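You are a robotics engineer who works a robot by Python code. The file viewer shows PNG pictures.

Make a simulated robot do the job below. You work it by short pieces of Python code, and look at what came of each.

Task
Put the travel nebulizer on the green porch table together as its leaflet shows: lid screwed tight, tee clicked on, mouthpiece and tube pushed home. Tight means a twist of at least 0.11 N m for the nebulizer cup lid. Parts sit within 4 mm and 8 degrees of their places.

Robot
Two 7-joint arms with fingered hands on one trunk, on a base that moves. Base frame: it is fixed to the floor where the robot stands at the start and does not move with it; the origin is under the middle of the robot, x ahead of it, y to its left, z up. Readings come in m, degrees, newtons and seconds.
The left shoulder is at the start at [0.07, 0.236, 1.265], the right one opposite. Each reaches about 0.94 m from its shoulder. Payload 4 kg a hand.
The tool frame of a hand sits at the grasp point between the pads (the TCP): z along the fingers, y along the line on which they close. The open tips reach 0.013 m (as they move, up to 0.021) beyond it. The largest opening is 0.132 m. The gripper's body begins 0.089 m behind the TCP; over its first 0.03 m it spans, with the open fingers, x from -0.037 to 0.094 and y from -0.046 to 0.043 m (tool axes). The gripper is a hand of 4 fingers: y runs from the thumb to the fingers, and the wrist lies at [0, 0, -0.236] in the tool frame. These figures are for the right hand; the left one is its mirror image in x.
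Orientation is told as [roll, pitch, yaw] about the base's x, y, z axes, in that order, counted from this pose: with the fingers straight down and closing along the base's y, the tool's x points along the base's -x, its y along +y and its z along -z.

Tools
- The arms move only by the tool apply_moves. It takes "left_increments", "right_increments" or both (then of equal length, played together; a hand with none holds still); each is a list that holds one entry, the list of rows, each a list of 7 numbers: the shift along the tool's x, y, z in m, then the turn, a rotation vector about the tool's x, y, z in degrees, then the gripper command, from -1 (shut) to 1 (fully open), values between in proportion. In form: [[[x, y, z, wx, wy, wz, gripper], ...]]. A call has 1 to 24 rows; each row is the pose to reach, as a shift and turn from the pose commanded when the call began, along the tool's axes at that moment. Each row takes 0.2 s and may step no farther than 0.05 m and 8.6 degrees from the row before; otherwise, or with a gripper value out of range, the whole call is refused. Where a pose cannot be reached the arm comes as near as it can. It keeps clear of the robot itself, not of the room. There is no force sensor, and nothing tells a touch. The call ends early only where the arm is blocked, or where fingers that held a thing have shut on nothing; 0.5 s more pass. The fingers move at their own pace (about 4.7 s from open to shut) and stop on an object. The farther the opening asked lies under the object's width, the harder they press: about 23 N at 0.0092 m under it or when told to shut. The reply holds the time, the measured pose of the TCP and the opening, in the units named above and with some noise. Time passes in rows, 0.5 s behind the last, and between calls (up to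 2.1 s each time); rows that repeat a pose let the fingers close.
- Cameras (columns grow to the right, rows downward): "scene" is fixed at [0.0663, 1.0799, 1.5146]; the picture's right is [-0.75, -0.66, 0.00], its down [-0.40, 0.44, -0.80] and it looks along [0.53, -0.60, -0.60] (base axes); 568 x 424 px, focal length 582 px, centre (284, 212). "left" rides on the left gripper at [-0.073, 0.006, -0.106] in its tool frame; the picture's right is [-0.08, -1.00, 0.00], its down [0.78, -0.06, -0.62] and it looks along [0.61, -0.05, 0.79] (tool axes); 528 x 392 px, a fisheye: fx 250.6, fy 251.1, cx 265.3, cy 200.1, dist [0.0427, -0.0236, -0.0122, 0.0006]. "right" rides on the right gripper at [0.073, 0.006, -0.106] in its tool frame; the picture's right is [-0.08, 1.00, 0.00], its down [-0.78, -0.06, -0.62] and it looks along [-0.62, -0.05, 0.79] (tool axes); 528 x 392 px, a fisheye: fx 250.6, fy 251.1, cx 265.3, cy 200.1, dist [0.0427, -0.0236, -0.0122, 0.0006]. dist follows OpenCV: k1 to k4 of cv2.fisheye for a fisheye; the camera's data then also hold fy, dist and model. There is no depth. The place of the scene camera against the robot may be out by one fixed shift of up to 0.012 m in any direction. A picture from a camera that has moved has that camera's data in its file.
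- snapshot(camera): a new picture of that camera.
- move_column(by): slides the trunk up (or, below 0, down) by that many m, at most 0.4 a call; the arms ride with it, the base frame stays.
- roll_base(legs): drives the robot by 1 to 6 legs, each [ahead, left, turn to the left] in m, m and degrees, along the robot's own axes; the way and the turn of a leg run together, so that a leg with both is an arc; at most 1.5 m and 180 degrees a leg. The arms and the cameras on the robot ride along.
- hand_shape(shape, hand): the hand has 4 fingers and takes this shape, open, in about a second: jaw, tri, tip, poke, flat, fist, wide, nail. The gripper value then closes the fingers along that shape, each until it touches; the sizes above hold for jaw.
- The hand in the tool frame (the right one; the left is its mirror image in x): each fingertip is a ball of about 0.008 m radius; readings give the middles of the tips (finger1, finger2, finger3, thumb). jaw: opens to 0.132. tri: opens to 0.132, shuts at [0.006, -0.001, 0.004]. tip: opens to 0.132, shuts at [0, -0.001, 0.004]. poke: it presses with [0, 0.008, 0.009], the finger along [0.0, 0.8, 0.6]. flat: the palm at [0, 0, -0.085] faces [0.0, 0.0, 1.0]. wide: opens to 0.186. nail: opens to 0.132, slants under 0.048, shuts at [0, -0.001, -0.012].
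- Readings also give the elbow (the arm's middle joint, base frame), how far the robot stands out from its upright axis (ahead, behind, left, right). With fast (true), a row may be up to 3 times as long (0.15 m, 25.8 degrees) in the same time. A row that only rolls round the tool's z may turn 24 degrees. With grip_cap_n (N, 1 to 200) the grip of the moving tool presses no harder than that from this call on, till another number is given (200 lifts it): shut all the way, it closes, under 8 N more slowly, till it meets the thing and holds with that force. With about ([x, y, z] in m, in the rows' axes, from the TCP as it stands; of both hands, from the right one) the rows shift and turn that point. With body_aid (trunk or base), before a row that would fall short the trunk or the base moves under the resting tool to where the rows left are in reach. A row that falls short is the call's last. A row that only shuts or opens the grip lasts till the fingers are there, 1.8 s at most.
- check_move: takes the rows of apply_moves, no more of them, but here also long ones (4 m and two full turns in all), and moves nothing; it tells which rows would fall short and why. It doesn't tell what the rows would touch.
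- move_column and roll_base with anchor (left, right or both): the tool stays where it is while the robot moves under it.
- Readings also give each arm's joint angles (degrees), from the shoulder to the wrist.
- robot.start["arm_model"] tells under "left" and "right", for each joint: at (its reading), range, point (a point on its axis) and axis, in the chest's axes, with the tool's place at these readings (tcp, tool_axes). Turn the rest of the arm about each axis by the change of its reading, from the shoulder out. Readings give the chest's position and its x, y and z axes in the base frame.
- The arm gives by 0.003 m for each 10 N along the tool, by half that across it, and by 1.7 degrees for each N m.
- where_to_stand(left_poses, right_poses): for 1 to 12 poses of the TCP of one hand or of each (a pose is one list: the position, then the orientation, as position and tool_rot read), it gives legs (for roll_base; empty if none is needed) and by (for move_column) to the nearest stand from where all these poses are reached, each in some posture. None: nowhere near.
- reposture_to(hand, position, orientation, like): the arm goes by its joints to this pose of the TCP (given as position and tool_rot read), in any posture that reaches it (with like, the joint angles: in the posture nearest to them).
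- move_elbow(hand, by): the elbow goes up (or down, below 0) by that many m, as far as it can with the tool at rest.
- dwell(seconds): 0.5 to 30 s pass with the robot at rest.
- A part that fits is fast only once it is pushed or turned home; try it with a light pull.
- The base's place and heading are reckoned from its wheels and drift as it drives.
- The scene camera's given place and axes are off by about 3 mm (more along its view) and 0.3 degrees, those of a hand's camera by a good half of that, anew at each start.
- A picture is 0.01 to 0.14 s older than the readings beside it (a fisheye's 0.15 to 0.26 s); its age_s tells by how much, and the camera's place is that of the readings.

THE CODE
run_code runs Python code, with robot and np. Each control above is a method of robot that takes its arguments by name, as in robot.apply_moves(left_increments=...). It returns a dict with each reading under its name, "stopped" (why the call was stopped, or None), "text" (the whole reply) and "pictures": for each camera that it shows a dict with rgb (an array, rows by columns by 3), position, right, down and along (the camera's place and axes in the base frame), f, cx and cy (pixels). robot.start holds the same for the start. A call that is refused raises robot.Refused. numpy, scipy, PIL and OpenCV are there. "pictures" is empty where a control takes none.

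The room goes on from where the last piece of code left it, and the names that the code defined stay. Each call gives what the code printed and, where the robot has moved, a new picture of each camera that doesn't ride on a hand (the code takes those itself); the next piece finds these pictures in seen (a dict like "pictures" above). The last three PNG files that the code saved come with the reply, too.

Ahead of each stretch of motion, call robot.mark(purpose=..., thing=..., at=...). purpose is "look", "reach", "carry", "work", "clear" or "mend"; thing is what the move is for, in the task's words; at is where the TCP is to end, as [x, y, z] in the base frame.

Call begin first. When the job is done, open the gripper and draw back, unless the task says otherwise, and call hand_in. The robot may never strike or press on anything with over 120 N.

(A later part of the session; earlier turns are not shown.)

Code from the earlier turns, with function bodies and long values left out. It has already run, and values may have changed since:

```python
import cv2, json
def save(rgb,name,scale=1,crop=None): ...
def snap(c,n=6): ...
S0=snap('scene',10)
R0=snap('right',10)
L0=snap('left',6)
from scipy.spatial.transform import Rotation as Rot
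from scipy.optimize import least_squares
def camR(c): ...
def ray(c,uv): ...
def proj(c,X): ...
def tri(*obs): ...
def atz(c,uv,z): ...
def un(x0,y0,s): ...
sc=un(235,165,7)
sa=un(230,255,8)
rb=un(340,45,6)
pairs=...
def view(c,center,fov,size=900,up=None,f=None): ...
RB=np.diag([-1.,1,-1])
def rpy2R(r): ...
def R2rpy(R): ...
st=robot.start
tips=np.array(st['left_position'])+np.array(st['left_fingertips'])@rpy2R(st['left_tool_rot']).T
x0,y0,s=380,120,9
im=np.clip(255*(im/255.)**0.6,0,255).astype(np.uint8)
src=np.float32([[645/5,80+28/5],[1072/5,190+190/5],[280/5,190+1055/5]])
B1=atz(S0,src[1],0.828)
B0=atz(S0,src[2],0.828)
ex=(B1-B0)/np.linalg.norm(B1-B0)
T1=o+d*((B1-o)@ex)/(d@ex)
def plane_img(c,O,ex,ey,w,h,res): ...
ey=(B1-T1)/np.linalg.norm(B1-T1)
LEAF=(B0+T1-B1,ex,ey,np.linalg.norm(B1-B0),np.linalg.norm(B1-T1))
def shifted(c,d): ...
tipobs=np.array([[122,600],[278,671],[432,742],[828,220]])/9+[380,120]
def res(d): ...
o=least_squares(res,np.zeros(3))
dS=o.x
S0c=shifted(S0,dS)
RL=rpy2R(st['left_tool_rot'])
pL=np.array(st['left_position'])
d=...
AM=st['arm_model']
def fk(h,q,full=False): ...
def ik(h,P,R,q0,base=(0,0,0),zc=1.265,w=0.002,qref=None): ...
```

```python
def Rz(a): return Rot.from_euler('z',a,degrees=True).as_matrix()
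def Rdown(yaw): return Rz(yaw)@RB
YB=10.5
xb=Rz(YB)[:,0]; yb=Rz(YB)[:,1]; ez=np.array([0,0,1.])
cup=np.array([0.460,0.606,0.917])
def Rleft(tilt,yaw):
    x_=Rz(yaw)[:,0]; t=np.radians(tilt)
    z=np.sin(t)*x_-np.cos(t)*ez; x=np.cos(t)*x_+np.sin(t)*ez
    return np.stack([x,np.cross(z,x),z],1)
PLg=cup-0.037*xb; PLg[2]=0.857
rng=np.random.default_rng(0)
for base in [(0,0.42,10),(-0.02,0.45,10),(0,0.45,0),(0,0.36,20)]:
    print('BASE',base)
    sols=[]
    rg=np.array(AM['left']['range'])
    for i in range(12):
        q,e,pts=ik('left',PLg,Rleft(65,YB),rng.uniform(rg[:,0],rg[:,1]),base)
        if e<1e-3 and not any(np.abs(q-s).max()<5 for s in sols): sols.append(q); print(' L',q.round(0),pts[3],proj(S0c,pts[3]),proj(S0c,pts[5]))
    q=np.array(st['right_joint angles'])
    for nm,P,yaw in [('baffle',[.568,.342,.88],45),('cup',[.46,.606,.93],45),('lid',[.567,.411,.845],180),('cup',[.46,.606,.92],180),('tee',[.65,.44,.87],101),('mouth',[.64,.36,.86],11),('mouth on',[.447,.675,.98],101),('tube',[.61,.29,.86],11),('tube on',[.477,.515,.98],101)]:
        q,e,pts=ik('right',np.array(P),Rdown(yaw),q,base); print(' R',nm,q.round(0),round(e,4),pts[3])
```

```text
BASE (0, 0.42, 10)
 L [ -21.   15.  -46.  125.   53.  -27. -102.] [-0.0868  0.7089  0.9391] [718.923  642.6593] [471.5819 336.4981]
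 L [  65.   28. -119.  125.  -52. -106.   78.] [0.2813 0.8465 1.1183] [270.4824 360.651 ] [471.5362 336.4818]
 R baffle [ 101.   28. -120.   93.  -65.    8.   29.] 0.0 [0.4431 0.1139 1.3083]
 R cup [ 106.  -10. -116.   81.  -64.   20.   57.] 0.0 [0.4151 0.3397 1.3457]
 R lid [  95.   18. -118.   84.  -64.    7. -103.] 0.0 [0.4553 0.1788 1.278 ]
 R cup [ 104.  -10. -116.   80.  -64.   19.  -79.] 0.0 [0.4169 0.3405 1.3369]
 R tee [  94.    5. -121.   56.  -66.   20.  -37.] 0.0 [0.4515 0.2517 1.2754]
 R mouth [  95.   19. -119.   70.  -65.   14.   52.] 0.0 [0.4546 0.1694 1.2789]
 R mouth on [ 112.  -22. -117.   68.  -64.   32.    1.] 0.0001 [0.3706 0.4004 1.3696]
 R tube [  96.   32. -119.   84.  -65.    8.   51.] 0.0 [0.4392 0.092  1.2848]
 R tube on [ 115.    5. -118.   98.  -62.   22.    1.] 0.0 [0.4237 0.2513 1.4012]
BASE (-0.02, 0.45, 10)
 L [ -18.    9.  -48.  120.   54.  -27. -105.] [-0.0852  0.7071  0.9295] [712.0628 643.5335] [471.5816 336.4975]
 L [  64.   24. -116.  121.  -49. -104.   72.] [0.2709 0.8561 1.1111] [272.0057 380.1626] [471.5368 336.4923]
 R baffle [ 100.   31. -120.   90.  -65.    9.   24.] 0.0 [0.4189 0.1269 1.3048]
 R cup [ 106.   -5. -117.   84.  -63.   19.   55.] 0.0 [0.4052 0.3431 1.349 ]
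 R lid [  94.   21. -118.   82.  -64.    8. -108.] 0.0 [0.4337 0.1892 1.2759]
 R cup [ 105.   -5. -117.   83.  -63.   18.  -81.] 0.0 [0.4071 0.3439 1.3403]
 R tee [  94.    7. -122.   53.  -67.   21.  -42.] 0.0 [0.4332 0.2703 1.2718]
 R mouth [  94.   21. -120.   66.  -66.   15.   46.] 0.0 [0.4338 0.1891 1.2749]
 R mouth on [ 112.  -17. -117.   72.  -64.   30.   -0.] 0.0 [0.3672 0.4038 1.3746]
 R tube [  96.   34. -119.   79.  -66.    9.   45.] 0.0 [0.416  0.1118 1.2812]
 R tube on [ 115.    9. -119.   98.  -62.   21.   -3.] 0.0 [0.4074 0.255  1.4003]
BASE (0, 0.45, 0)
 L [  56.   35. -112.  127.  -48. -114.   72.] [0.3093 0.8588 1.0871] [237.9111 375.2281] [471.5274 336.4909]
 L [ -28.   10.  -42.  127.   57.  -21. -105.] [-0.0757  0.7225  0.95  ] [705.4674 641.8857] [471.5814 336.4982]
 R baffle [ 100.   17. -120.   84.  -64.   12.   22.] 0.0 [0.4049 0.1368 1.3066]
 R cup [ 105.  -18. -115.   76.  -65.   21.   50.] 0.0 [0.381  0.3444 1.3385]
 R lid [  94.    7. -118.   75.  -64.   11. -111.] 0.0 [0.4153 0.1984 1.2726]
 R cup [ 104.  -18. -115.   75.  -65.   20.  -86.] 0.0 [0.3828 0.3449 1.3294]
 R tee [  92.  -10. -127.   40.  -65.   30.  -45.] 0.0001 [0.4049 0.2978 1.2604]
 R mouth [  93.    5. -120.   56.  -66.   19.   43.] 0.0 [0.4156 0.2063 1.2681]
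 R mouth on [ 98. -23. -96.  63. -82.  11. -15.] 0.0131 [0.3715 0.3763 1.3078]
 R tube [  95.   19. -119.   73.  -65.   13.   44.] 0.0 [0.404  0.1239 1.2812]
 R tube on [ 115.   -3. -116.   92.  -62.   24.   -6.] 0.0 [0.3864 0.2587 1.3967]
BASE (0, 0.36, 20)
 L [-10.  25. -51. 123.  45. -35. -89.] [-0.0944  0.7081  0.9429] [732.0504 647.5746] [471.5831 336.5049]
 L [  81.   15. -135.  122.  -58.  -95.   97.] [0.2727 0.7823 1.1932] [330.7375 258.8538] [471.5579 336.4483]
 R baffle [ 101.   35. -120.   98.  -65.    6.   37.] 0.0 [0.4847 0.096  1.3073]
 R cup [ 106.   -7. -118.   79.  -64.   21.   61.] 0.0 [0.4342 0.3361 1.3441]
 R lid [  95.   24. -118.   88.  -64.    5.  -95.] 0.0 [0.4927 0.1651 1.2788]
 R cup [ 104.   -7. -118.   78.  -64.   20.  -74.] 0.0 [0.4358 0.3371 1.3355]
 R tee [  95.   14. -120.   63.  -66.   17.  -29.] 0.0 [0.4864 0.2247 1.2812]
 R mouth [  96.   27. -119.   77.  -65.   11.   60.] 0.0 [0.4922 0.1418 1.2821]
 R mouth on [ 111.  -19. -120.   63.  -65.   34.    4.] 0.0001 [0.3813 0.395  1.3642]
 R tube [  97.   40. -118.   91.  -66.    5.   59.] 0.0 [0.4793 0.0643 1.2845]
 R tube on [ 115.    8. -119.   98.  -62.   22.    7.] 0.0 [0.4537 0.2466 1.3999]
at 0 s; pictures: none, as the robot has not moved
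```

```python
base=(0.0,0.48,14)
qL,e,pts=ik('left',PLg,Rleft(65,YB),[-21,15,-46,125,53,-27,-102],base); print(qL.round(0),e,pts[3])
RLg=Rleft(65,YB); PLpre=PLg-0.09*RLg[:,2]
qL2,e,pts=ik('left',PLpre,RLg,qL,base); print(qL2.round(0),e,pts[3])
q=np.array(st['right_joint angles'])
for nm,P,yaw in [('baffle',[.568,.342,.88],101),('cup',[.46,.606,.93],130),('lid',[.567,.411,.845],230),('cup',[.46,.606,.92],260),('tee',[.65,.44,.87],101),('mouth',[.64,.36,.86],11),('mouth on',[.447,.675,.98],101),('tube',[.61,.29,.86],11),('tube on',[.477,.515,.98],101)]:
    q,e,pts=ik('right',np.array(P),Rdown(yaw),q,base); print(' R',nm,q.round(0),round(e,4),pts[3])
Ppre0=Rz(-base[2])@(PLpre-[base[0],base[1],0]); Rpre0=Rz(-base[2])@RLg
print(Ppre0,R2rpy(Rpre0), fk('left',qL2,True)[2])
print(robot.where_to_stand(left_poses=[list(PLg)+list(R2rpy(RLg))],right_poses=[[.65,.44,.87,0,0,101],[.447,.675,.98,0,0,101],[.61,.29,.86,0,0,11]])['text'])
```

```text
[ -19.    5.  -54.  118.   56.  -23. -109.] 1.2610637228678474e-05 [-0.0839  0.7069  0.9299]
[ -32.    6.  -59.  130.   59.  -15. -119.] 1.9747100927236735e-05 [-0.1601  0.6916  0.9621]
 R baffle [ 101.   44. -120.  100.  -67.    4.  -32.] 0.0 [0.4357 0.1162 1.3017]
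 R cup [ 108.    5. -118.   98.  -62.   15.  -24.] 0.0 [0.4478 0.3452 1.3619]
 R lid [  95.   33. -118.   94.  -65.    3. -156.] 0.0 [0.4599 0.1779 1.278 ]
 R cup [ 107.    5. -118.   97.  -62.   14. -154.] 0.0 [0.45   0.3462 1.3533]
 R tee [  96.   22. -120.   71.  -66.   14.  -36.] 0.0 [0.4699 0.243  1.2868]
 R mouth [  96.   34. -119.   79.  -66.    9.   49.] 0.0 [0.4576 0.1699 1.281 ]
 R mouth on [ 114.   -6. -116.   88.  -62.   25.    8.] 0.0 [0.4162 0.4029 1.3931]
 R tube [  97.   47. -118.   90.  -67.    5.   46.] 0.0 [0.4291 0.0997 1.2799]
 R tube on [ 117.   19. -120.  110.  -63.   17.    1.] 0.0 [0.4417 0.2522 1.4049]
[0.3585 0.0182 0.895 ] [  0.   65.  176.5] [[ 0.0669  0.1596  0.0008]
 [ 0.0669  0.2329  0.0009]
 [ 0.012   0.2443 -0.0869]
 [-0.1041  0.2441 -0.3029]
 [ 0.0681  0.0263 -0.2537]
 [ 0.1447  0.0313 -0.2701]
 [ 0.1945  0.0283 -0.2933]]
legs: [[0.075, 0.375, 0.0], [0.0, 0.0, 15.0]]
by: 0.0
at 0 s; pictures: scene
```

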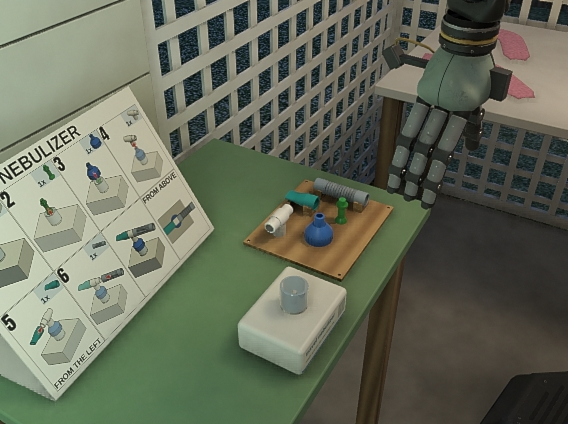

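```python
v=view(L0,[0,0,0.9],80,900,up=[0,0,1])
im=np.clip(255*(v['rgb']/255.)**0.7,0,255).astype(np.uint8).copy()
def poly(im,c,X,col=(255,0,0),closed=False):
    u=proj(c,np.asarray(X,float))-0.5
    cv2.polylines(im,[np.round(u*16).astype(np.int32)],closed,col,1,cv2.LINE_AA,4)
for x in (-0.1,0,0.1,0.2):
    poly(im,v,[[x,0,0.3],[x,0,1.3]])
for z in (0.8,0.9,1.0,1.1,1.2):
    poly(im,v,[[-0.1,0,z],[0.2,0,z]],(255,255,0))
save(im,'a.png')
```

```text
at 0 s; pictures: a.png
```

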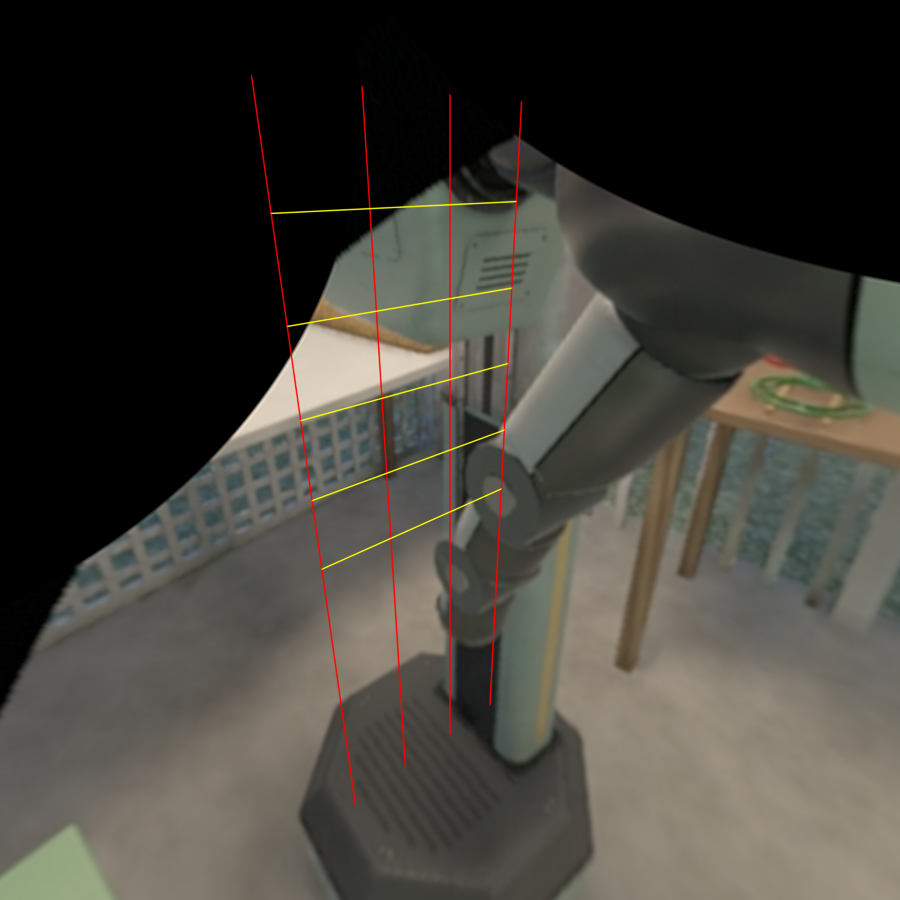

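```python
base=(-0.02,0.44,12)
qL,e,pts=ik('left',PLg,RLg,[-21,15,-46,125,53,-27,-102],base); print(qL.round(0),e,fk('left',qL,True)[2][3:])
PLpre=PLg-0.07*xb+0.06*ez+0.03*yb
qL2,e,pts=ik('left',PLpre,RLg,qL,base); print(qL2.round(0),e,fk('left',qL2,True)[2][3:])
q0=np.array(st['left_joint angles'])
for t in np.linspace(0,1,11):
    P,R,pts,_=fk('left',q0+(qL2-q0)*t,True); print(round(t,1),P+[0,0,1.265],R[:,2],pts[3])
q=np.array(st['right_joint angles'])
for nm,P,yaw in [('baffle',[.568,.342,.88],101),('cup',[.46,.606,.93],130),('lid',[.567,.411,.845],230),('cup',[.46,.606,.92],260),('tee',[.65,.44,.87],101),('mouth',[.64,.36,.86],11),('mouth on',[.447,.675,.98],101),('tube',[.61,.29,.86],11),('tube on',[.477,.515,.98],101)]:
    q,e,pts=ik('right',np.array(P),Rdown(yaw),q,base); print(' R',nm,q.round(0),round(e,4),pts[3])
```

```text
[ -17.   10.  -49.  120.   53.  -28. -104.] 1.035446494467016e-05 [[-0.0108  0.2731 -0.3368]
 [ 0.1748  0.0624 -0.3116]
 [ 0.2529  0.0692 -0.3081]
 [ 0.3028  0.0679 -0.3314]]
[ -30.   12.  -50.  138.   57.  -25. -117.] 3.076099697315147e-05 [[-0.0858  0.284  -0.3085]
 [ 0.1065  0.0876 -0.2455]
 [ 0.1838  0.101  -0.2482]
 [ 0.2336  0.0997 -0.2714]]
0.0 [0.3147 0.4891 1.1325] [ 0.0017  0.0019 -1.    ] [0.0222 0.4843 0.2385]
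0.1 [0.3552 0.4282 1.0491] [ 0.0682 -0.2197 -0.9732] [0.055  0.5305 0.1824]
0.2 [0.3813 0.3457 0.9868] [ 0.1396 -0.4549 -0.8795] [0.0792 0.5625 0.1145]
0.3 [0.3972 0.2561 0.9528] [ 0.2271 -0.661  -0.7153] [0.0923 0.5787 0.039 ]
0.4 [0.4088 0.1749 0.9463] [ 0.3426 -0.7947 -0.5011] [ 0.0928  0.5784 -0.0391]
0.5 [0.4206 0.1146 0.9586] [ 0.4898 -0.8258 -0.2797] [ 0.0808  0.5617 -0.1147]
0.6 [0.4337 0.0812 0.9764] [ 0.6566 -0.747  -0.1043] [ 0.0575  0.5293 -0.1827]
0.7 [0.4445 0.0732 0.9861] [ 0.8156 -0.5782 -0.0222] [ 0.0254  0.4829 -0.2388]
0.8 [0.4461 0.0817 0.9788] [ 0.9298 -0.3634 -0.0583] [-0.012   0.4246 -0.2796]
0.9 [0.4317 0.0937 0.9534] [ 0.9656 -0.16   -0.205 ] [-0.0505  0.3572 -0.3031]
1.0 [0.3979 0.0954 0.917 ] [ 0.906  -0.0237 -0.4225] [-0.0858  0.284  -0.3085]
 R baffle [ 100.   33. -120.   92.  -66.    8.  -31.] 0.0 [0.4269 0.1218 1.3047]
 R cup [ 106.   -4. -117.   84.  -63.   19.  -29.] 0.0 [0.4109 0.3422 1.3493]
 R lid [  94.   22. -118.   83.  -64.    7. -157.] 0.0 [0.4417 0.1851 1.2765]
 R cup [ 105.   -4. -117.   83.  -63.   18. -160.] 0.0 [0.4127 0.343  1.3409]
 R tee [  94.   10. -121.   55.  -66.   20.  -40.] 0.0 [0.4411 0.2626 1.2741]
 R mouth [  95.   23. -119.   68.  -66.   14.   48.] 0.0 [0.4413 0.1816 1.2763]
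 R mouth on [ 112.  -16. -117.   72.  -64.   30.    1.] 0.0 [0.3718 0.4025 1.3746]
 R tube [  96.   36. -118.   81.  -66.    8.   47.] 0.0 [0.4233 0.1047 1.2815]
 R tube on [ 115.   10. -119.   99.  -62.   21.   -2.] 0.0 [0.4147 0.2534 1.4004]
at 0 s; pictures: none, as the robot has not moved
```

```python
Ppre0=Rz(-base[2])@(PLpre-[base[0],base[1],0]); Rpre0=Rz(-base[2])@RLg
def show(r):
    print('stopped:',r['stopped'],'t',r.get('time_s'))
    for h in('left','right'):
        if h+'_position' in r: print(h,r[h+'_position'],r[h+'_tool_rot'],r[h+'_gripper_width'],r[h+'_joint angles'])
    print('base',r.get('robot x, y, heading'),'chest',r.get('chest position'))
robot.mark(purpose='reach',thing='travel nebulizer (compressor)',at=list(map(float,Ppre0)))
r=robot.reposture_to(hand='left',position=list(map(float,Ppre0)),orientation=list(map(float,R2rpy(Rpre0))),like=list(map(float,qL2)))
print(r['text'])
S1=snap('scene',3); L1=snap('left',4); R1=snap('right',4)
save(L1['rgb'],'a.png',2); save(R1['rgb'],'b.png',2)
```

```text
Traceback (most recent call last):
  File "code12", line 9, in <module>
    r=robot.reposture_to(hand='left',position=list(map(float,Ppre0)),orientation=list(map(float,R2rpy(Rpre0))),like=list(map(float,qL2)))
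Refused: it found no way there; nothing moved
at 0 s; pictures: scene
```

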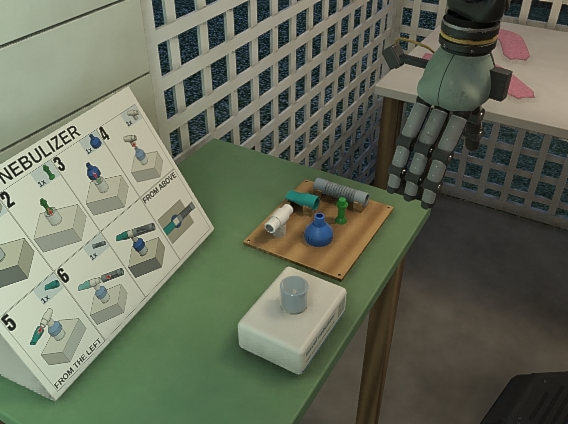

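```python
CMD={'left':[np.array(st['left_position']),Rdown(0),1.0],'right':[np.array(st['right_position']),Rdown(0),1.0]}
def row(h,P,R,g=None,frm=None):
    P0,R0_,g0=CMD[h] if frm is None else frm
    return [float(x) for x in np.r_[R0_.T@(np.asarray(P)-P0),np.degrees(Rot.from_matrix(R0_.T@R).as_rotvec()),g0 if g is None else g]]
def tolocal(P,R): return Rz(-base[2])@(P-[base[0],base[1],0]),Rz(-base[2])@R
rows=[]
for t in np.linspace(0.1,1,10):
    P,R=fk('left',q0+(qL2-q0)*t); rows.append(row('left',P+[0,0,1.265],R))
rows.append(row('left',*tolocal(PLg,RLg)))
r=robot.check_move(left_increments=[rows]); print(r['text']); print(r.keys())
```

```text
left hand would fall short: row 10 (row 10: the arm would meet the robot's body; short by 0.006 m and 3.0 degrees; another posture of the arm reaches the last pose; with body_aid the robot looks for a place from which the rows are in reach)
left fingertips at the last pose, as now bent (base frame): [[0.458, -0.011, 0.836], [0.468, -0.011, 0.857], [0.478, -0.012, 0.877], [0.471, 0.139, 0.857]]
dict_keys(['stopped', 'text', 'left hand would fall short', 'left fingertips at the last pose, as now bent (base frame)', 'pictures'])
at 0 s; pictures: scene
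```

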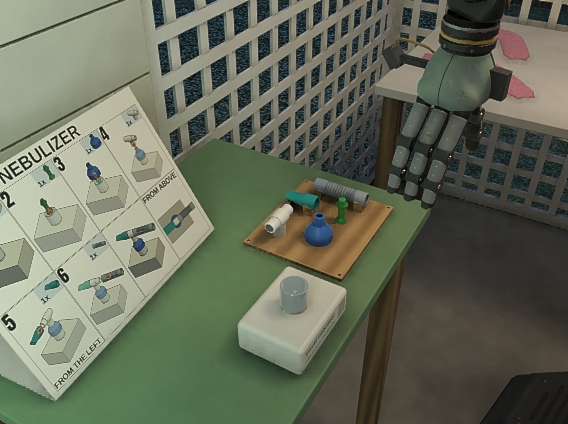

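```python
for off in [(-0.065,0.0,0.025),(-0.06,0.0,0.04),(-0.055,0.03,0.05)]:
    Pp=PLg+off[0]*xb+off[1]*yb+off[2]*ez
    qL2,e,pts=ik('left',Pp,RLg,qL,base); print(qL2.round(0),fk('left',qL2,True)[2][4])
    rows=[]
    for t in np.linspace(0.1,1,10):
        P,R=fk('left',q0+(qL2-q0)*t); rows.append(row('left',P+[0,0,1.265],R))
        if off[2]==0.04: print(P+[0,0,1.265],(P+R@[-0.094,0,-0.089])+[0,0,1.265],(P+R@[0,0.085,0])+[0,0,1.265],(P+R@[0,-0.085,0])+[0,0,1.265])
    rows.append(row('left',*tolocal(PLg,RLg)))
    r=robot.check_move(left_increments=[rows]); print(off,r['text'])
```

```text
[ -27.   10.  -52.  130.   56.  -22. -112.] [ 0.1103  0.0618 -0.2769]
(-0.065, 0.0, 0.025) every row is in reach
left fingertips at the last pose, as now bent (base frame): [[0.458, -0.011, 0.836], [0.468, -0.011, 0.857], [0.478, -0.012, 0.877], [0.471, 0.139, 0.857]]
[ -27.    9.  -52.  132.   57.  -23. -116.] [ 0.1155  0.0592 -0.2632]
[0.3585 0.43   1.0501] [0.4452 0.4448 1.1451] [0.3649 0.5126 1.0314] [0.352  0.3473 1.0689]
[0.3887 0.3499 0.9878] [0.4674 0.3899 1.0825] [0.3968 0.4253 0.9493] [0.3806 0.2746 1.0263]
[0.4088 0.2631 0.9519] [0.4776 0.334  1.0356] [0.4138 0.3258 0.8947] [0.4037 0.2005 1.0091]
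[0.4237 0.184  0.9412] [0.4785 0.2847 1.0013] [0.4219 0.2282 0.8686] [0.4255 0.1397 1.0137]
[0.4372 0.1237 0.9475] [0.4713 0.2458 0.9736] [0.4263 0.1442 0.8658] [0.4482 0.1031 1.0293]
[0.4499 0.0874 0.9588] [0.4554 0.2161 0.9466] [0.4298 0.0804 0.8765] [0.4701 0.0943 1.0411]
[0.4586 0.0731 0.9632] [0.4291 0.1904 0.917 ] [0.4323 0.0378 0.8905] [0.4849 0.1084 1.036 ]
[0.4575 0.0726 0.9534] [0.3909 0.1611 0.8864] [0.4311 0.0122 0.8998] [0.484  0.1331 1.007 ]
[0.4411 0.074  0.9289] [0.3418 0.1216 0.8609] [ 0.4226 -0.0042  0.9012] [0.4596 0.1522 0.9566]
[0.4071 0.0651 0.897 ] [0.2867 0.0683 0.8494] [ 0.4048 -0.0199  0.897 ] [0.4093 0.1501 0.897 ]
(-0.06, 0.0, 0.04) every row is in reach
left fingertips at the last pose, as now bent (base frame): [[0.458, -0.011, 0.836], [0.468, -0.011, 0.857], [0.478, -0.012, 0.877], [0.471, 0.139, 0.857]]
[ -27.   13.  -48.  136.   56.  -27. -114.] [ 0.1213  0.088  -0.2583]
(-0.055, 0.03, 0.05) every row is in reach
left fingertips at the last pose, as now bent (base frame): [[0.458, -0.011, 0.836], [0.468, -0.011, 0.857], [0.478, -0.012, 0.877], [0.471, 0.139, 0.857]]
at 0 s; pictures: scene
```

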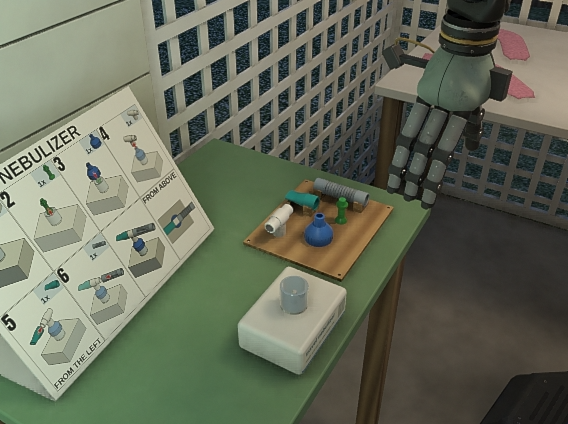

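```python
PLpre=PLg-0.06*xb+0.035*ez
qL2,e,pts=ik('left',PLpre,RLg,qL,base)
Ppre0,Rpre0=tolocal(PLpre,RLg)
robot.mark(purpose='reach',thing='travel nebulizer (compressor)',at=list(map(float,Ppre0)))
r=robot.reposture_to(hand='left',position=list(map(float,Ppre0)),orientation=list(map(float,R2rpy(Rpre0))),like=list(map(float,qL2)))
print(r['text']); last=r
S1=snap('scene',6); L1=snap('left',6); R1=snap('right',4)
save(L1['rgb'],'a.png',2); save(R1['rgb'],'b.png',2)
```

```text
time_s: 5.3
left_position: [0.4081, 0.0656, 0.8909]
left_tool_rot: [0.0, 64.9, 178.5]
left_gripper_width: 0.1319
left_shape: jaw
left_fingertips: [[-0.0231, 0.0743, 0.0039], [0.0004, 0.0743, 0.0048], [0.0234, 0.074, 0.0048], [0.0003, -0.0758, 0.004]]
left_joint angles: [-28.1, 8.6, -51.3, 131.2, 56.0, -22.2, -115.3]
left_elbow: [-0.0775, 0.2608, 0.9507]
right_position: [0.4778, 0.083, 1.1761]
right_tool_rot: [-0.1, 0.1, 0.0]
right_gripper_width: 0.1321
right_shape: jaw
right_fingertips: [[0.0235, 0.0744, 0.0044], [0.0, 0.0738, 0.0045], [-0.0227, 0.0735, 0.0052], [0.0002, -0.075, 0.0043]]
right_joint angles: [129.0, -4.3, -101.8, 79.3, -83.7, 40.9, 81.7]
right_elbow: [0.3401, -0.1778, 1.4775]
trunk travel left (down, up): [-0.744, 0.196]
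robot x, y, heading: [0.0007, 0.0014, 0.1]
stands out: [0.527, 0.288, 0.347, 0.296]
chest position: [0.0016, 0.0007, 1.2652]
chest axes: [[1.0, 0.0, -0.002], [0.0, 1.0, -0.0007], [0.002, 0.0007, 1.0]]
at 5 s; pictures: scene, a.png, b.png
```

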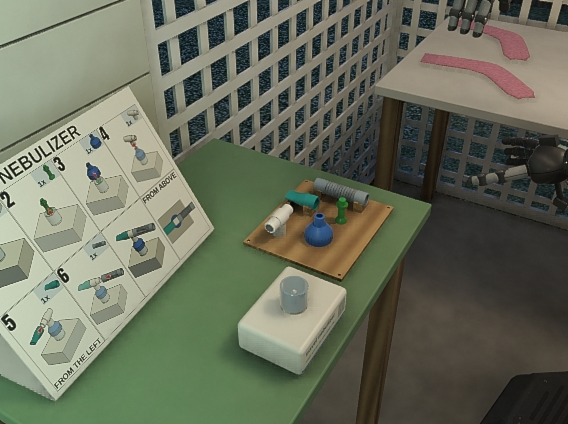

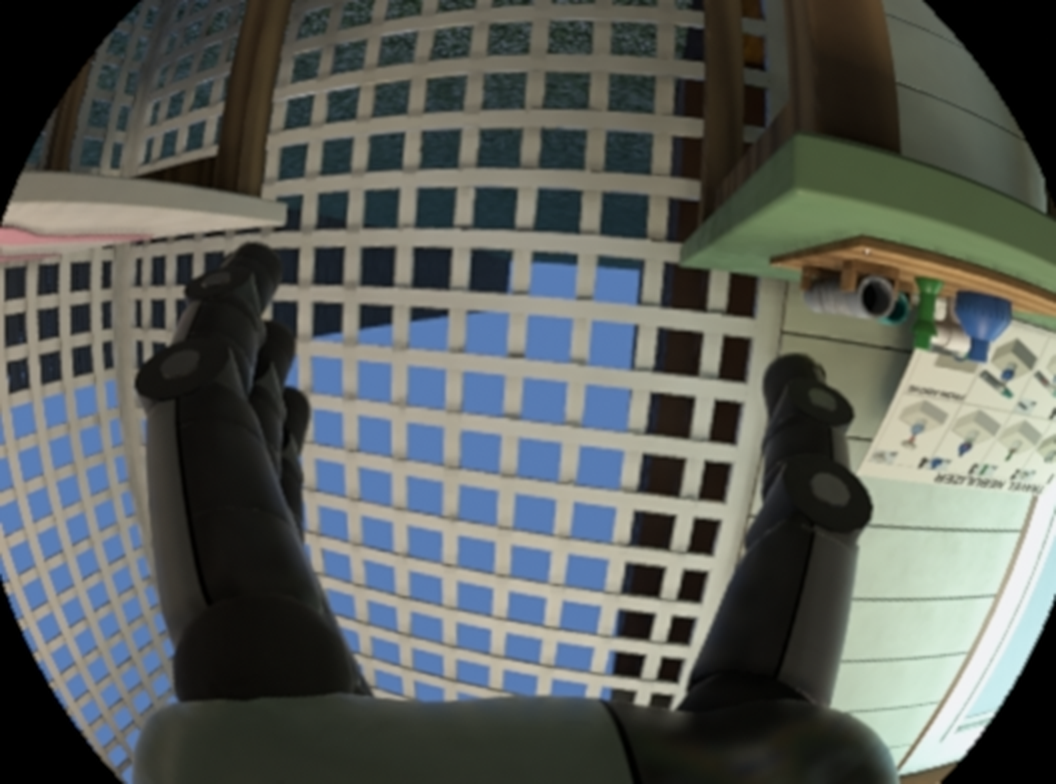

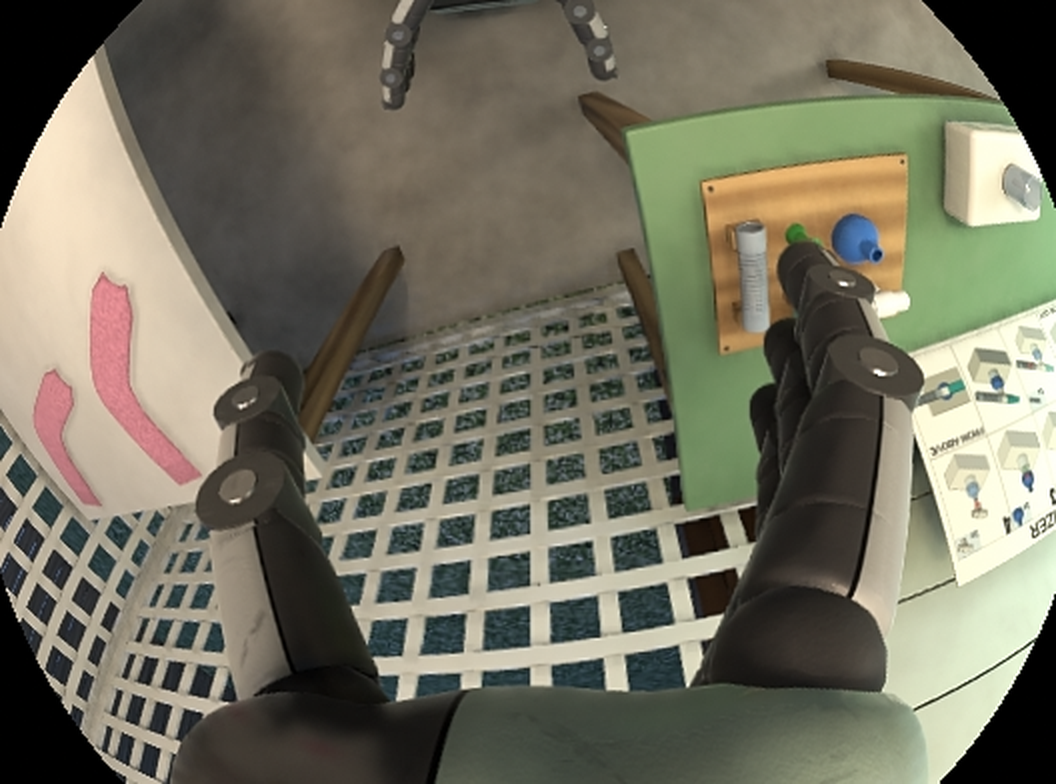

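```python
vL1=view(L1,[0.58,0.35,0.855],36,(1200,500),up=[0,0,1]); save(vL1['rgb'],'c.png')
th=np.radians(base[2]); A=np.array([[np.sin(th),-(1-np.cos(th))],[1-np.cos(th),np.sin(th)]])/th
leg=np.linalg.solve(A,np.array(base[:2])); print(leg)
robot.mark(purpose='reach',thing='travel nebulizer (compressor)',at=list(map(float,PLpre)))
r=robot.roll_base(legs=[[float(leg[0]),float(leg[1]),12.0]]); show(r); last=r
S2=snap('scene',6); L2=snap('left',6); R2=snap('right',8)
save(L2['rgb'][::-1,::-1],'a.png',2); save(R2['rgb'],'b.png',2)
```

```text
[0.0261 0.4405]
stopped: None t 8.5
left [0.3633, 0.5937, 0.892] [0.0, 64.8, -168.8] 0.1319 [-28.0, 8.5, -51.2, 131.2, 56.1, -22.2, -115.5]
right [0.427, 0.6261, 1.1761] [-0.3, 0.0, 12.7] 0.1321 [129.0, -4.3, -101.8, 79.3, -83.7, 40.9, 81.7]
base [-0.0195, 0.439, 12.2] chest [-0.019, 0.4413, 1.2649]
at 8 s; pictures: scene, c.png, a.png, b.png
```

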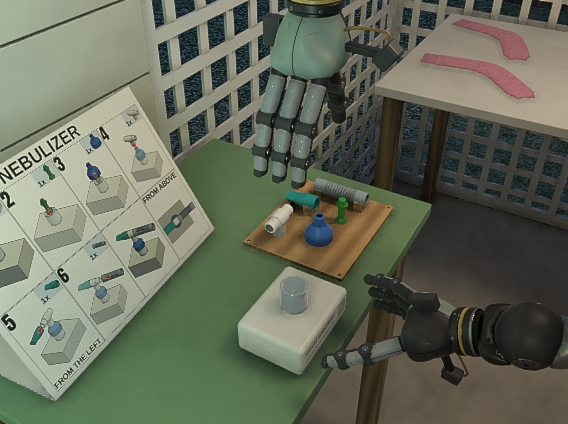

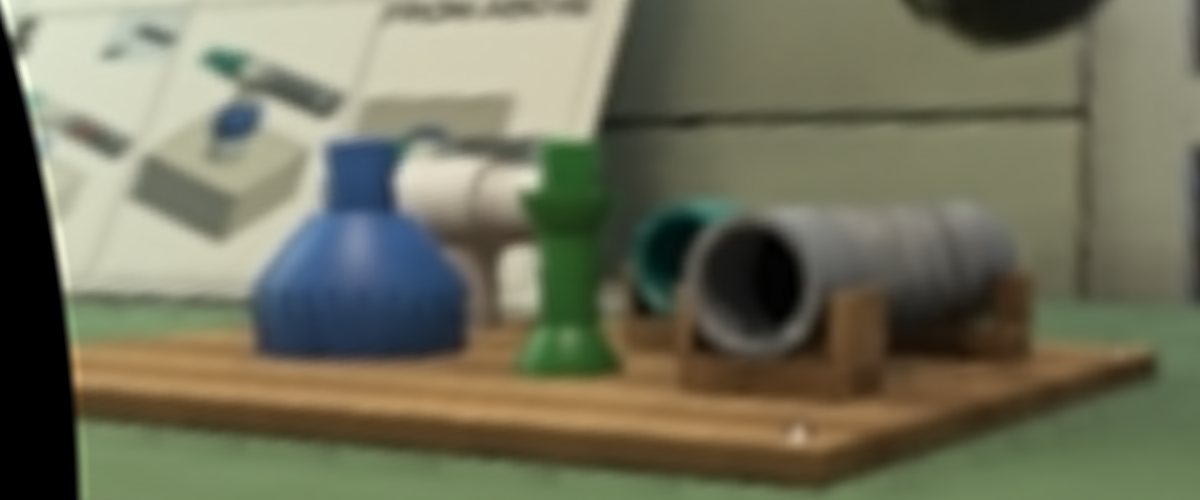

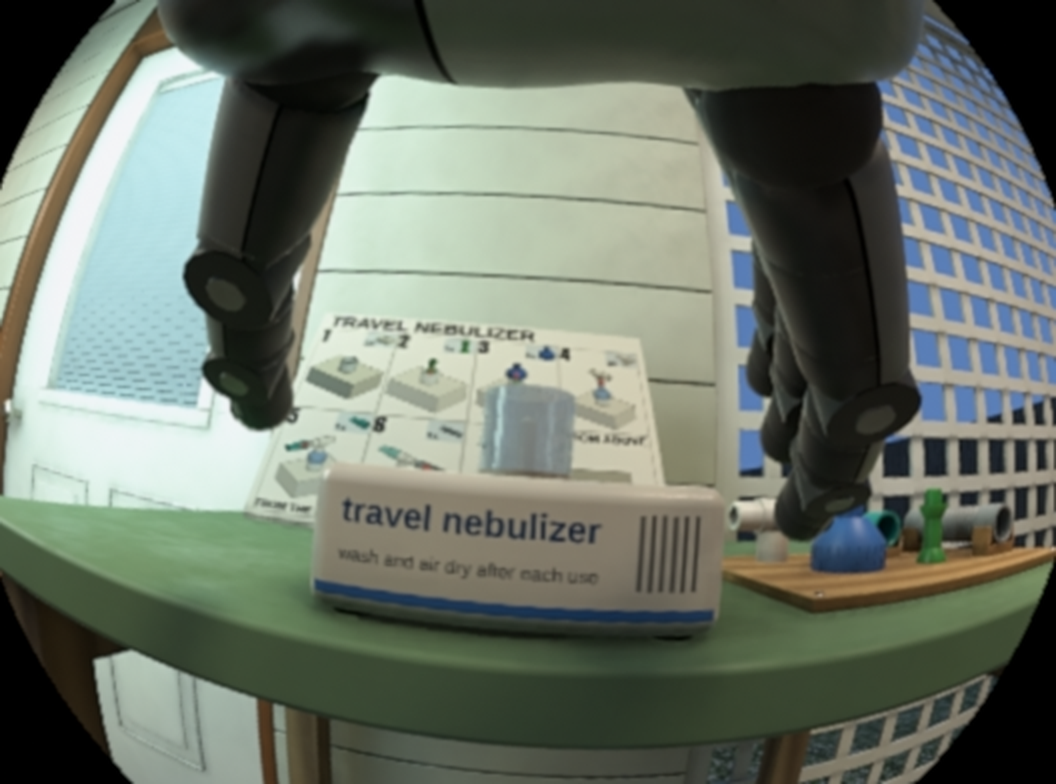

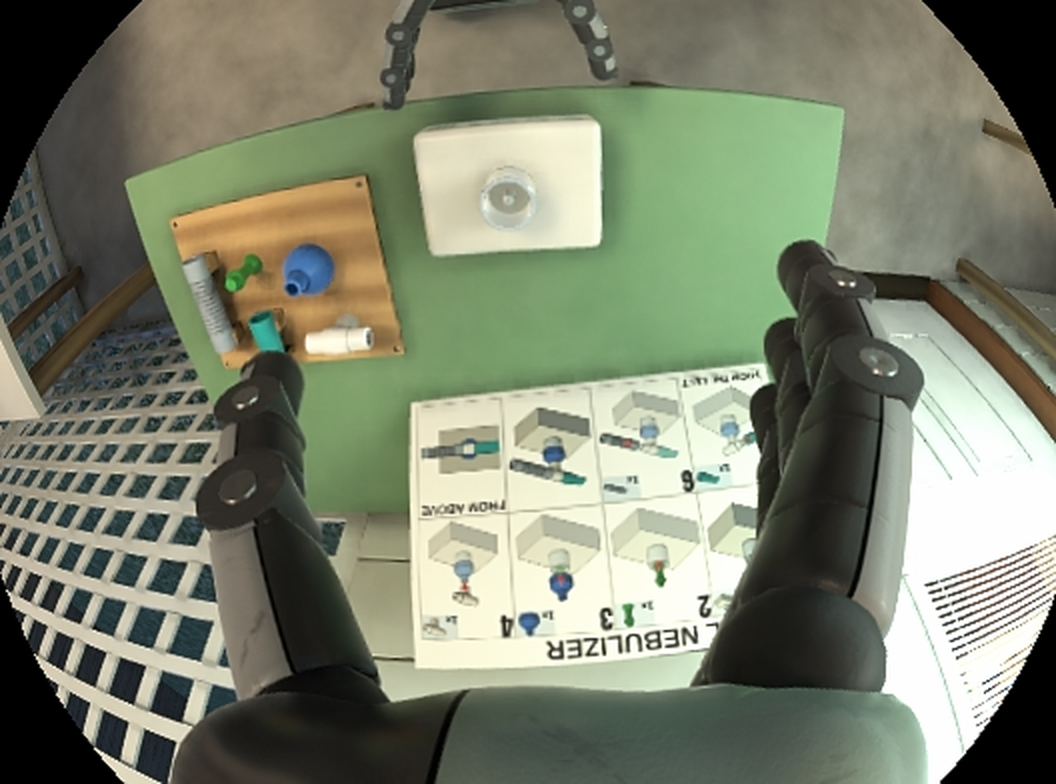

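```python
save(R2['rgb'],'a.png',8,(78,80,210,192))
save(R2['rgb'],'b.png',9,(198,48,312,138))
vL2=view(L2,[0.58,0.38,0.855],44,(1300,500),up=[0,0,1]); save(vL2['rgb'],'c.png')
print({k:v for k,v in S2.items() if k!='rgb'})
print([robot.snapshot(camera='right')['pictures']['right']['position'] for i in range(3)])
```

```text
{'position': array([0.0663, 1.0799, 1.5146]), 'right': array([-0.7469, -0.6649,  0.    ]), 'down': array([-0.3959,  0.4447, -0.8034]), 'along': array([ 0.5342, -0.6001, -0.5954]), 'f': 582.5, 'cx': 284.0, 'cy': 212.0, 'age_s': 0.038}
[array([0.3549, 0.6162, 1.2821]), array([0.3549, 0.6162, 1.2821]), array([0.3549, 0.6162, 1.2821])]
at 8 s; pictures: a.png, b.png, c.png
```

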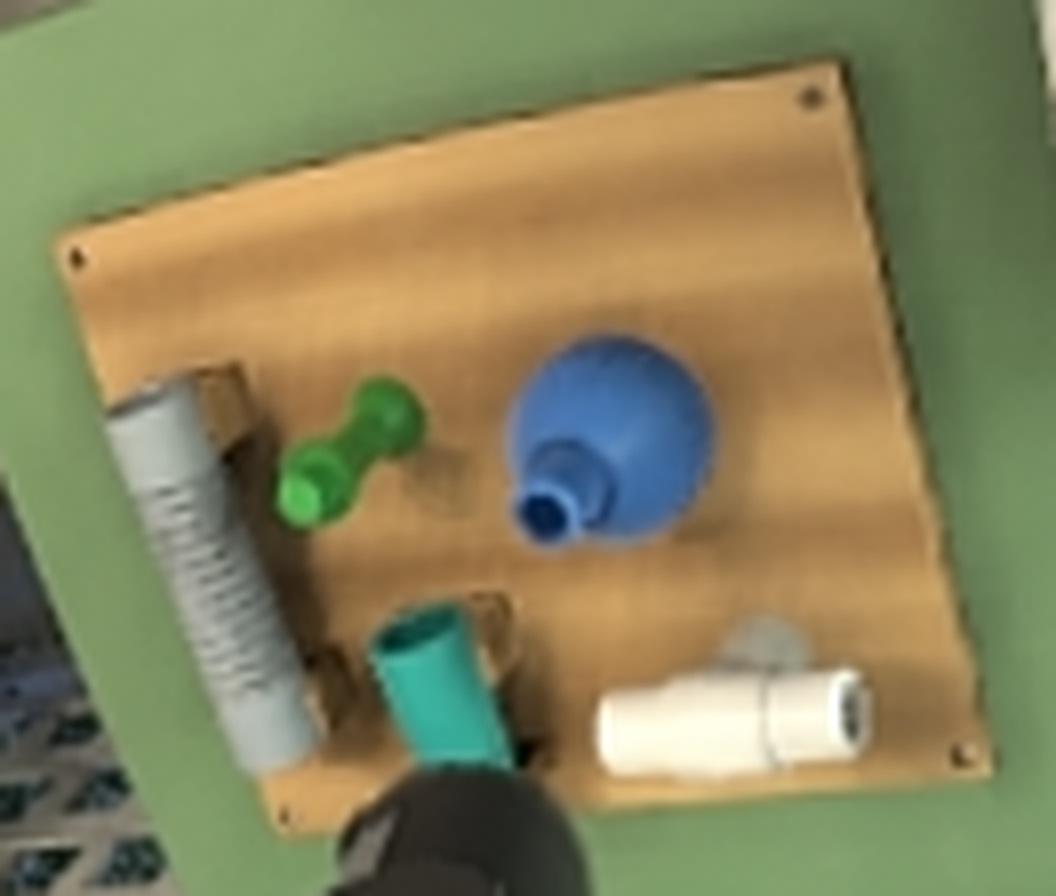

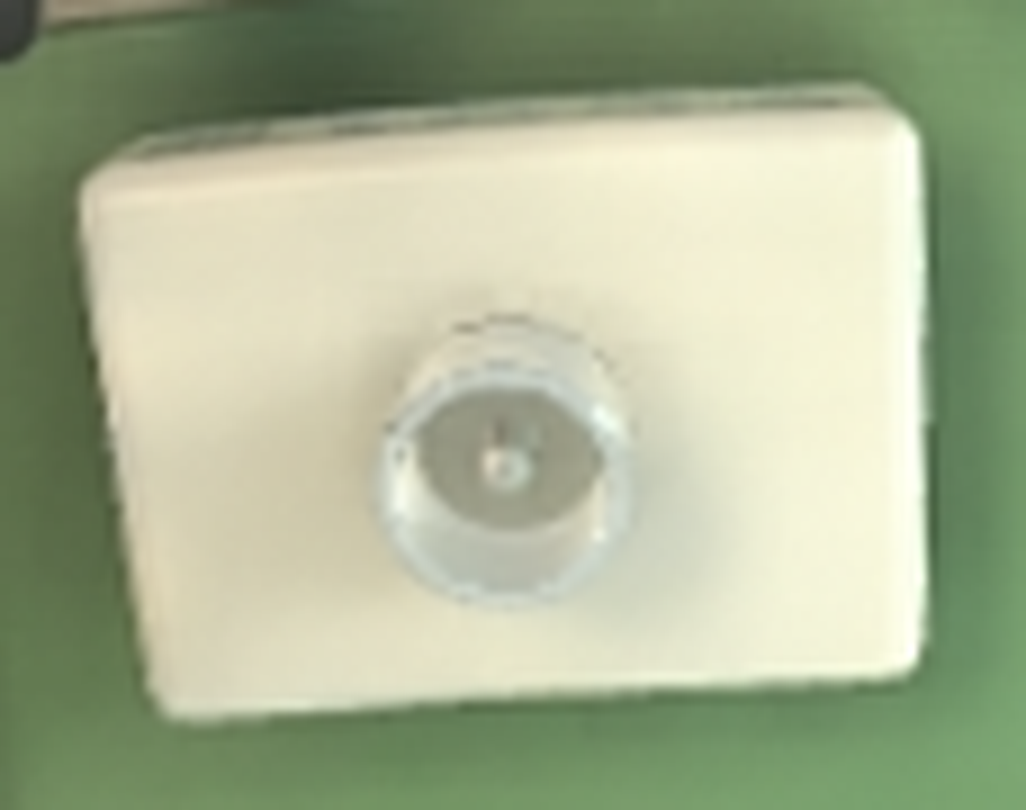

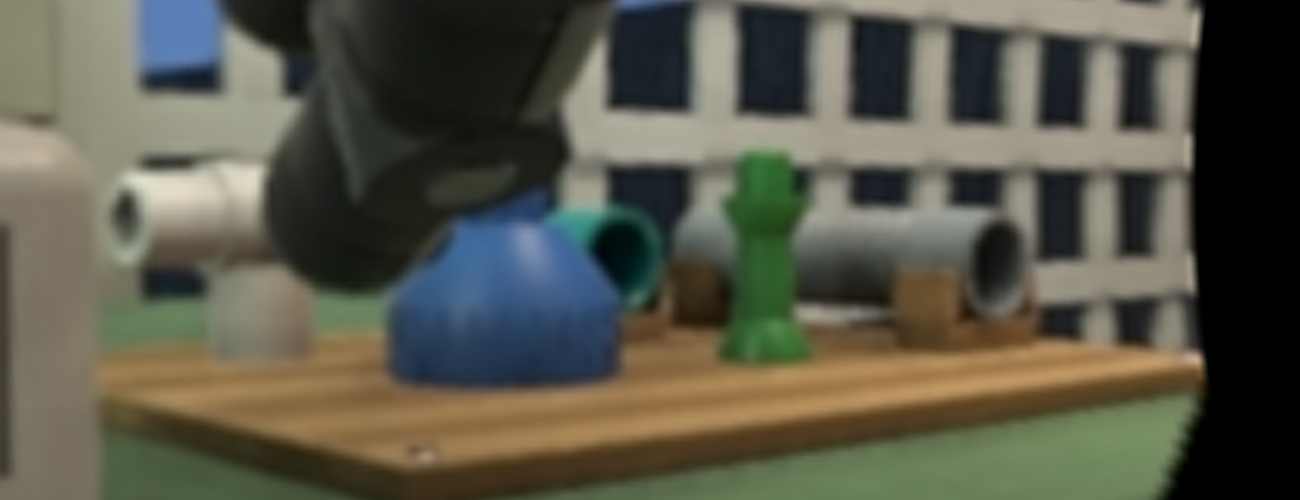

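```python
def v2c(v,c,uv):
    o,d=ray(v,uv); return tuple(proj(c,o+d))
ra=un(78,80,8); rbb=un(198,48,9)
VIEWS={'S':(S0,'scene',0),'R0':(R0,'right',1),'L1':(L1,'left',1),'R2':(R2,'right',0),'L2':(L2,'left',0)}
l1=lambda u,v:v2c(vL1,L1,(u,v)); l2=lambda u,v:v2c(vL2,L2,(u,v))
OBS={
'sNL':{'S':sc(731,768),'R0':rb(665,212),'R2':ra(811,97),'L2':l2(420,452)},
'sNR':{'S':sc(1074,297),'R0':rb(90,294),'R2':ra(77,258),'L1':l1(798,433),'L2':l2(1190,358)},
'sFR':{'S':sc(500,117),'R0':rb(137,775),'R2':ra(286,816),'L1':l1(1120,351)},
'sFL':{'S':sc(95,529),'R2':ra(963,753)},
'lidtop':{'S':sc(592,354),'R0':rb(586,492),'R2':ra(545,516),'L1':l1(362,140)},
'baftop':{'S':sc(752,243),'R2':ra(300,500),'L1':l1(570,141),'L2':l2(765,152)},
'cuptop':{'S':sa(514,246),'R0':rb(1060,308),'R2':rbb(507,486)},
'nozzle':{'S':sa(515,293),'R2':rbb(507,467)},
'tubeN':{'S':sc(922,245),'R0':rb(208,410),'R2':ra(148,395),'L1':l1(750,287),'L2':l2(1000,264)},
'mouthN':{'S':sc(570,269),'R2':ra(418,627),'L2':l2(625,259)},
'teeL':{'S':sc(242,440),'R2':ra(850,712),'L2':l2(127,218)},
}
def corr(c,m,vn=np.zeros(6),od=None):
    R=camR(c); p=c['position']+R@m[:3]+vn[:3]; R=Rot.from_rotvec(vn[3:]).as_matrix()@R@Rot.from_rotvec(m[3:]).as_matrix()
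    if od is not None:
        Q=Rz(np.degrees(od[2])); p=Q@p+[od[0],od[1],0]; R=Q@R
    c2=dict(c); c2.update(position=p,right=R[:,0],down=R[:,1],along=R[:,2]); return c2
EXTRA=[]
def BA(verbose=True):
    global MNT,CAM,PTS
    vn=list(VIEWS); pn=list(OBS); kinds=['scene','right','left']
    X0=np.array([tri(*[(VIEWS[v][0],uv) for v,uv in OBS[p].items()])[0] for p in pn])
    def unpack(x):
        m={k:x[6*i:6*i+6] for i,k in enumerate(kinds)}; od=x[18:21]; n=x[21:21+6*len(vn)].reshape(-1,6); X=x[21+6*len(vn):].reshape(-1,3)
        cams={v:corr(VIEWS[v][0],m[VIEWS[v][1]],n[i],od if VIEWS[v][2] else None) for i,v in enumerate(vn)}
        return m,od,n,X,cams
    idx={v:[i for i,p in enumerate(pn) if v in OBS[p]] for v in vn}; uvs={v:np.array([OBS[pn[i]][v] for i in idx[v]]) for v in vn}
    def f(x):
        m,od,n,X,cams=unpack(x); r=[]
        for v in vn:
            if idx[v]: r.append(((proj(cams[v],X[idx[v]])-uvs[v])/0.3).ravel())
        r.append(m['scene']/np.r_[[.012]*3,[.006,.01,.01]]); r.append(m['right']/np.r_[[.002]*3,[.0035]*3]); r.append(m['left']/np.r_[[.002]*3,[.0035]*3])
        r.append(od/[.01,.01,.02]); r.append((n/np.r_[[.0004]*3,[.0015]*3]).ravel())
        r.append((X[:4,2]-X[:4,2].mean())/0.0001)
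        for e in EXTRA: r.append(e(m,dict(zip(pn,X)),cams))
        return np.concatenate(r)
    o=least_squares(f,np.r_[np.zeros(21+6*len(vn)),X0.ravel()],x_scale=0.001,loss='soft_l1',f_scale=2)
    m,od,n,X,cams=unpack(o.x); MNT=m; CAM=cams; PTS=dict(zip(pn,X))
    sd=np.sqrt(np.diag(np.linalg.inv(o.jac.T@o.jac)))
    if verbose:
        for i,k in enumerate(kinds): print(k,m[k],'sd',sd[6*i:6*i+6])
        print('odo',od)
        for i,p in enumerate(pn): print(p,X[i],{v:round(float(np.linalg.norm(proj(cams[v],X[i])-uv)),2) for v,uv in OBS[p].items()})
BA()
def circ(C,r,axis=(0,0,1),n=48):
    a=np.asarray(axis,float); a=a/np.linalg.norm(a); u=np.cross(a,[0.3,0.5,0.8]); u/=np.linalg.norm(u); w=np.cross(a,u); t=np.linspace(0,2*np.pi,n+1)
    return np.asarray(C)+r*(np.cos(t)[:,None]*u+np.sin(t)[:,None]*w)
def drawbox(im,v,C,yaw,z0,z1,a=0.055,b=0.075):
    Q=Rz(yaw); cs=[np.r_[C[:2],0]+Q@[sx*a,sy*b,0] for sx,sy in[(-1,-1),(-1,1),(1,1),(1,-1)]]
    for z in(z0,z1): poly(im,v,[c+[0,0,z] for c in cs],closed=True)
    for c in cs: poly(im,v,[c+[0,0,z0],c+[0,0,z1]])
cup=PTS['cuptop']; ims=[]
for k,fov in[('S',14),('R2',28),('L2',56)]:
    v=view(CAM[k],cup-[0,0,0.04],fov,(800,700),up=[0,0,1]); im=v['rgb'].astype(np.uint8).copy()
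    drawbox(im,v,cup,YB,cup[2]-0.091,cup[2]-0.041); poly(im,v,circ(cup,0.021)); poly(im,v,circ(cup-[0,0,.041],0.021)); save(im,k+'.png')
```

```text
scene [ 0.      0.0107  0.0016 -0.0015 -0.0004 -0.0032] sd [0.0035 0.0036 0.0055 0.0032 0.0036 0.0036]
right [ 0.0017 -0.0001 -0.0008 -0.0019  0.0002  0.0004] sd [0.0017 0.0018 0.0017 0.0029 0.0022 0.0024]
left [-0.0018 -0.0005  0.0003 -0.0002 -0.0007 -0.0012] sd [0.0017 0.0019 0.0017 0.0025 0.0026 0.0016]
odo [0.0018 0.0058 0.0026]
sNL [0.479  0.4744 0.8282] {'S': 0.1, 'R0': 0.19, 'R2': 0.27, 'L2': 0.12}
sNR [0.5254 0.2557 0.8282] {'S': 0.19, 'R0': 0.09, 'R2': 0.08, 'L1': 0.13, 'L2': 0.21}
sFR [0.7051 0.2928 0.8281] {'S': 0.24, 'R0': 0.27, 'R2': 0.18, 'L1': 0.19}
sFL [0.6578 0.5128 0.8282] {'S': 0.24, 'R2': 0.28}
lidtop [0.5679 0.4216 0.8799] {'S': 0.06, 'R0': 0.35, 'R2': 0.27, 'L1': 0.14}
baftop [0.5692 0.3526 0.8785] {'S': 0.4, 'R2': 0.12, 'L1': 0.3, 'L2': 0.04}
cuptop [0.4595 0.6158 0.9162] {'S': 0.06, 'R0': 0.12, 'R2': 0.07}
nozzle [0.4596 0.6152 0.9038] {'S': 0.03, 'R2': 0.03}
tubeN [0.5556 0.2904 0.8504] {'S': 0.16, 'R0': 0.17, 'R2': 0.1, 'L1': 0.33, 'L2': 0.27}
mouthN [0.6199 0.3647 0.851 ] {'S': 0.18, 'R2': 0.33, 'L2': 0.31}
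teeL [0.6252 0.4914 0.8628] {'S': 0.05, 'R2': 0.08, 'L2': 0.02}
at 8 s; pictures: S.png, R2.png, L2.png
```

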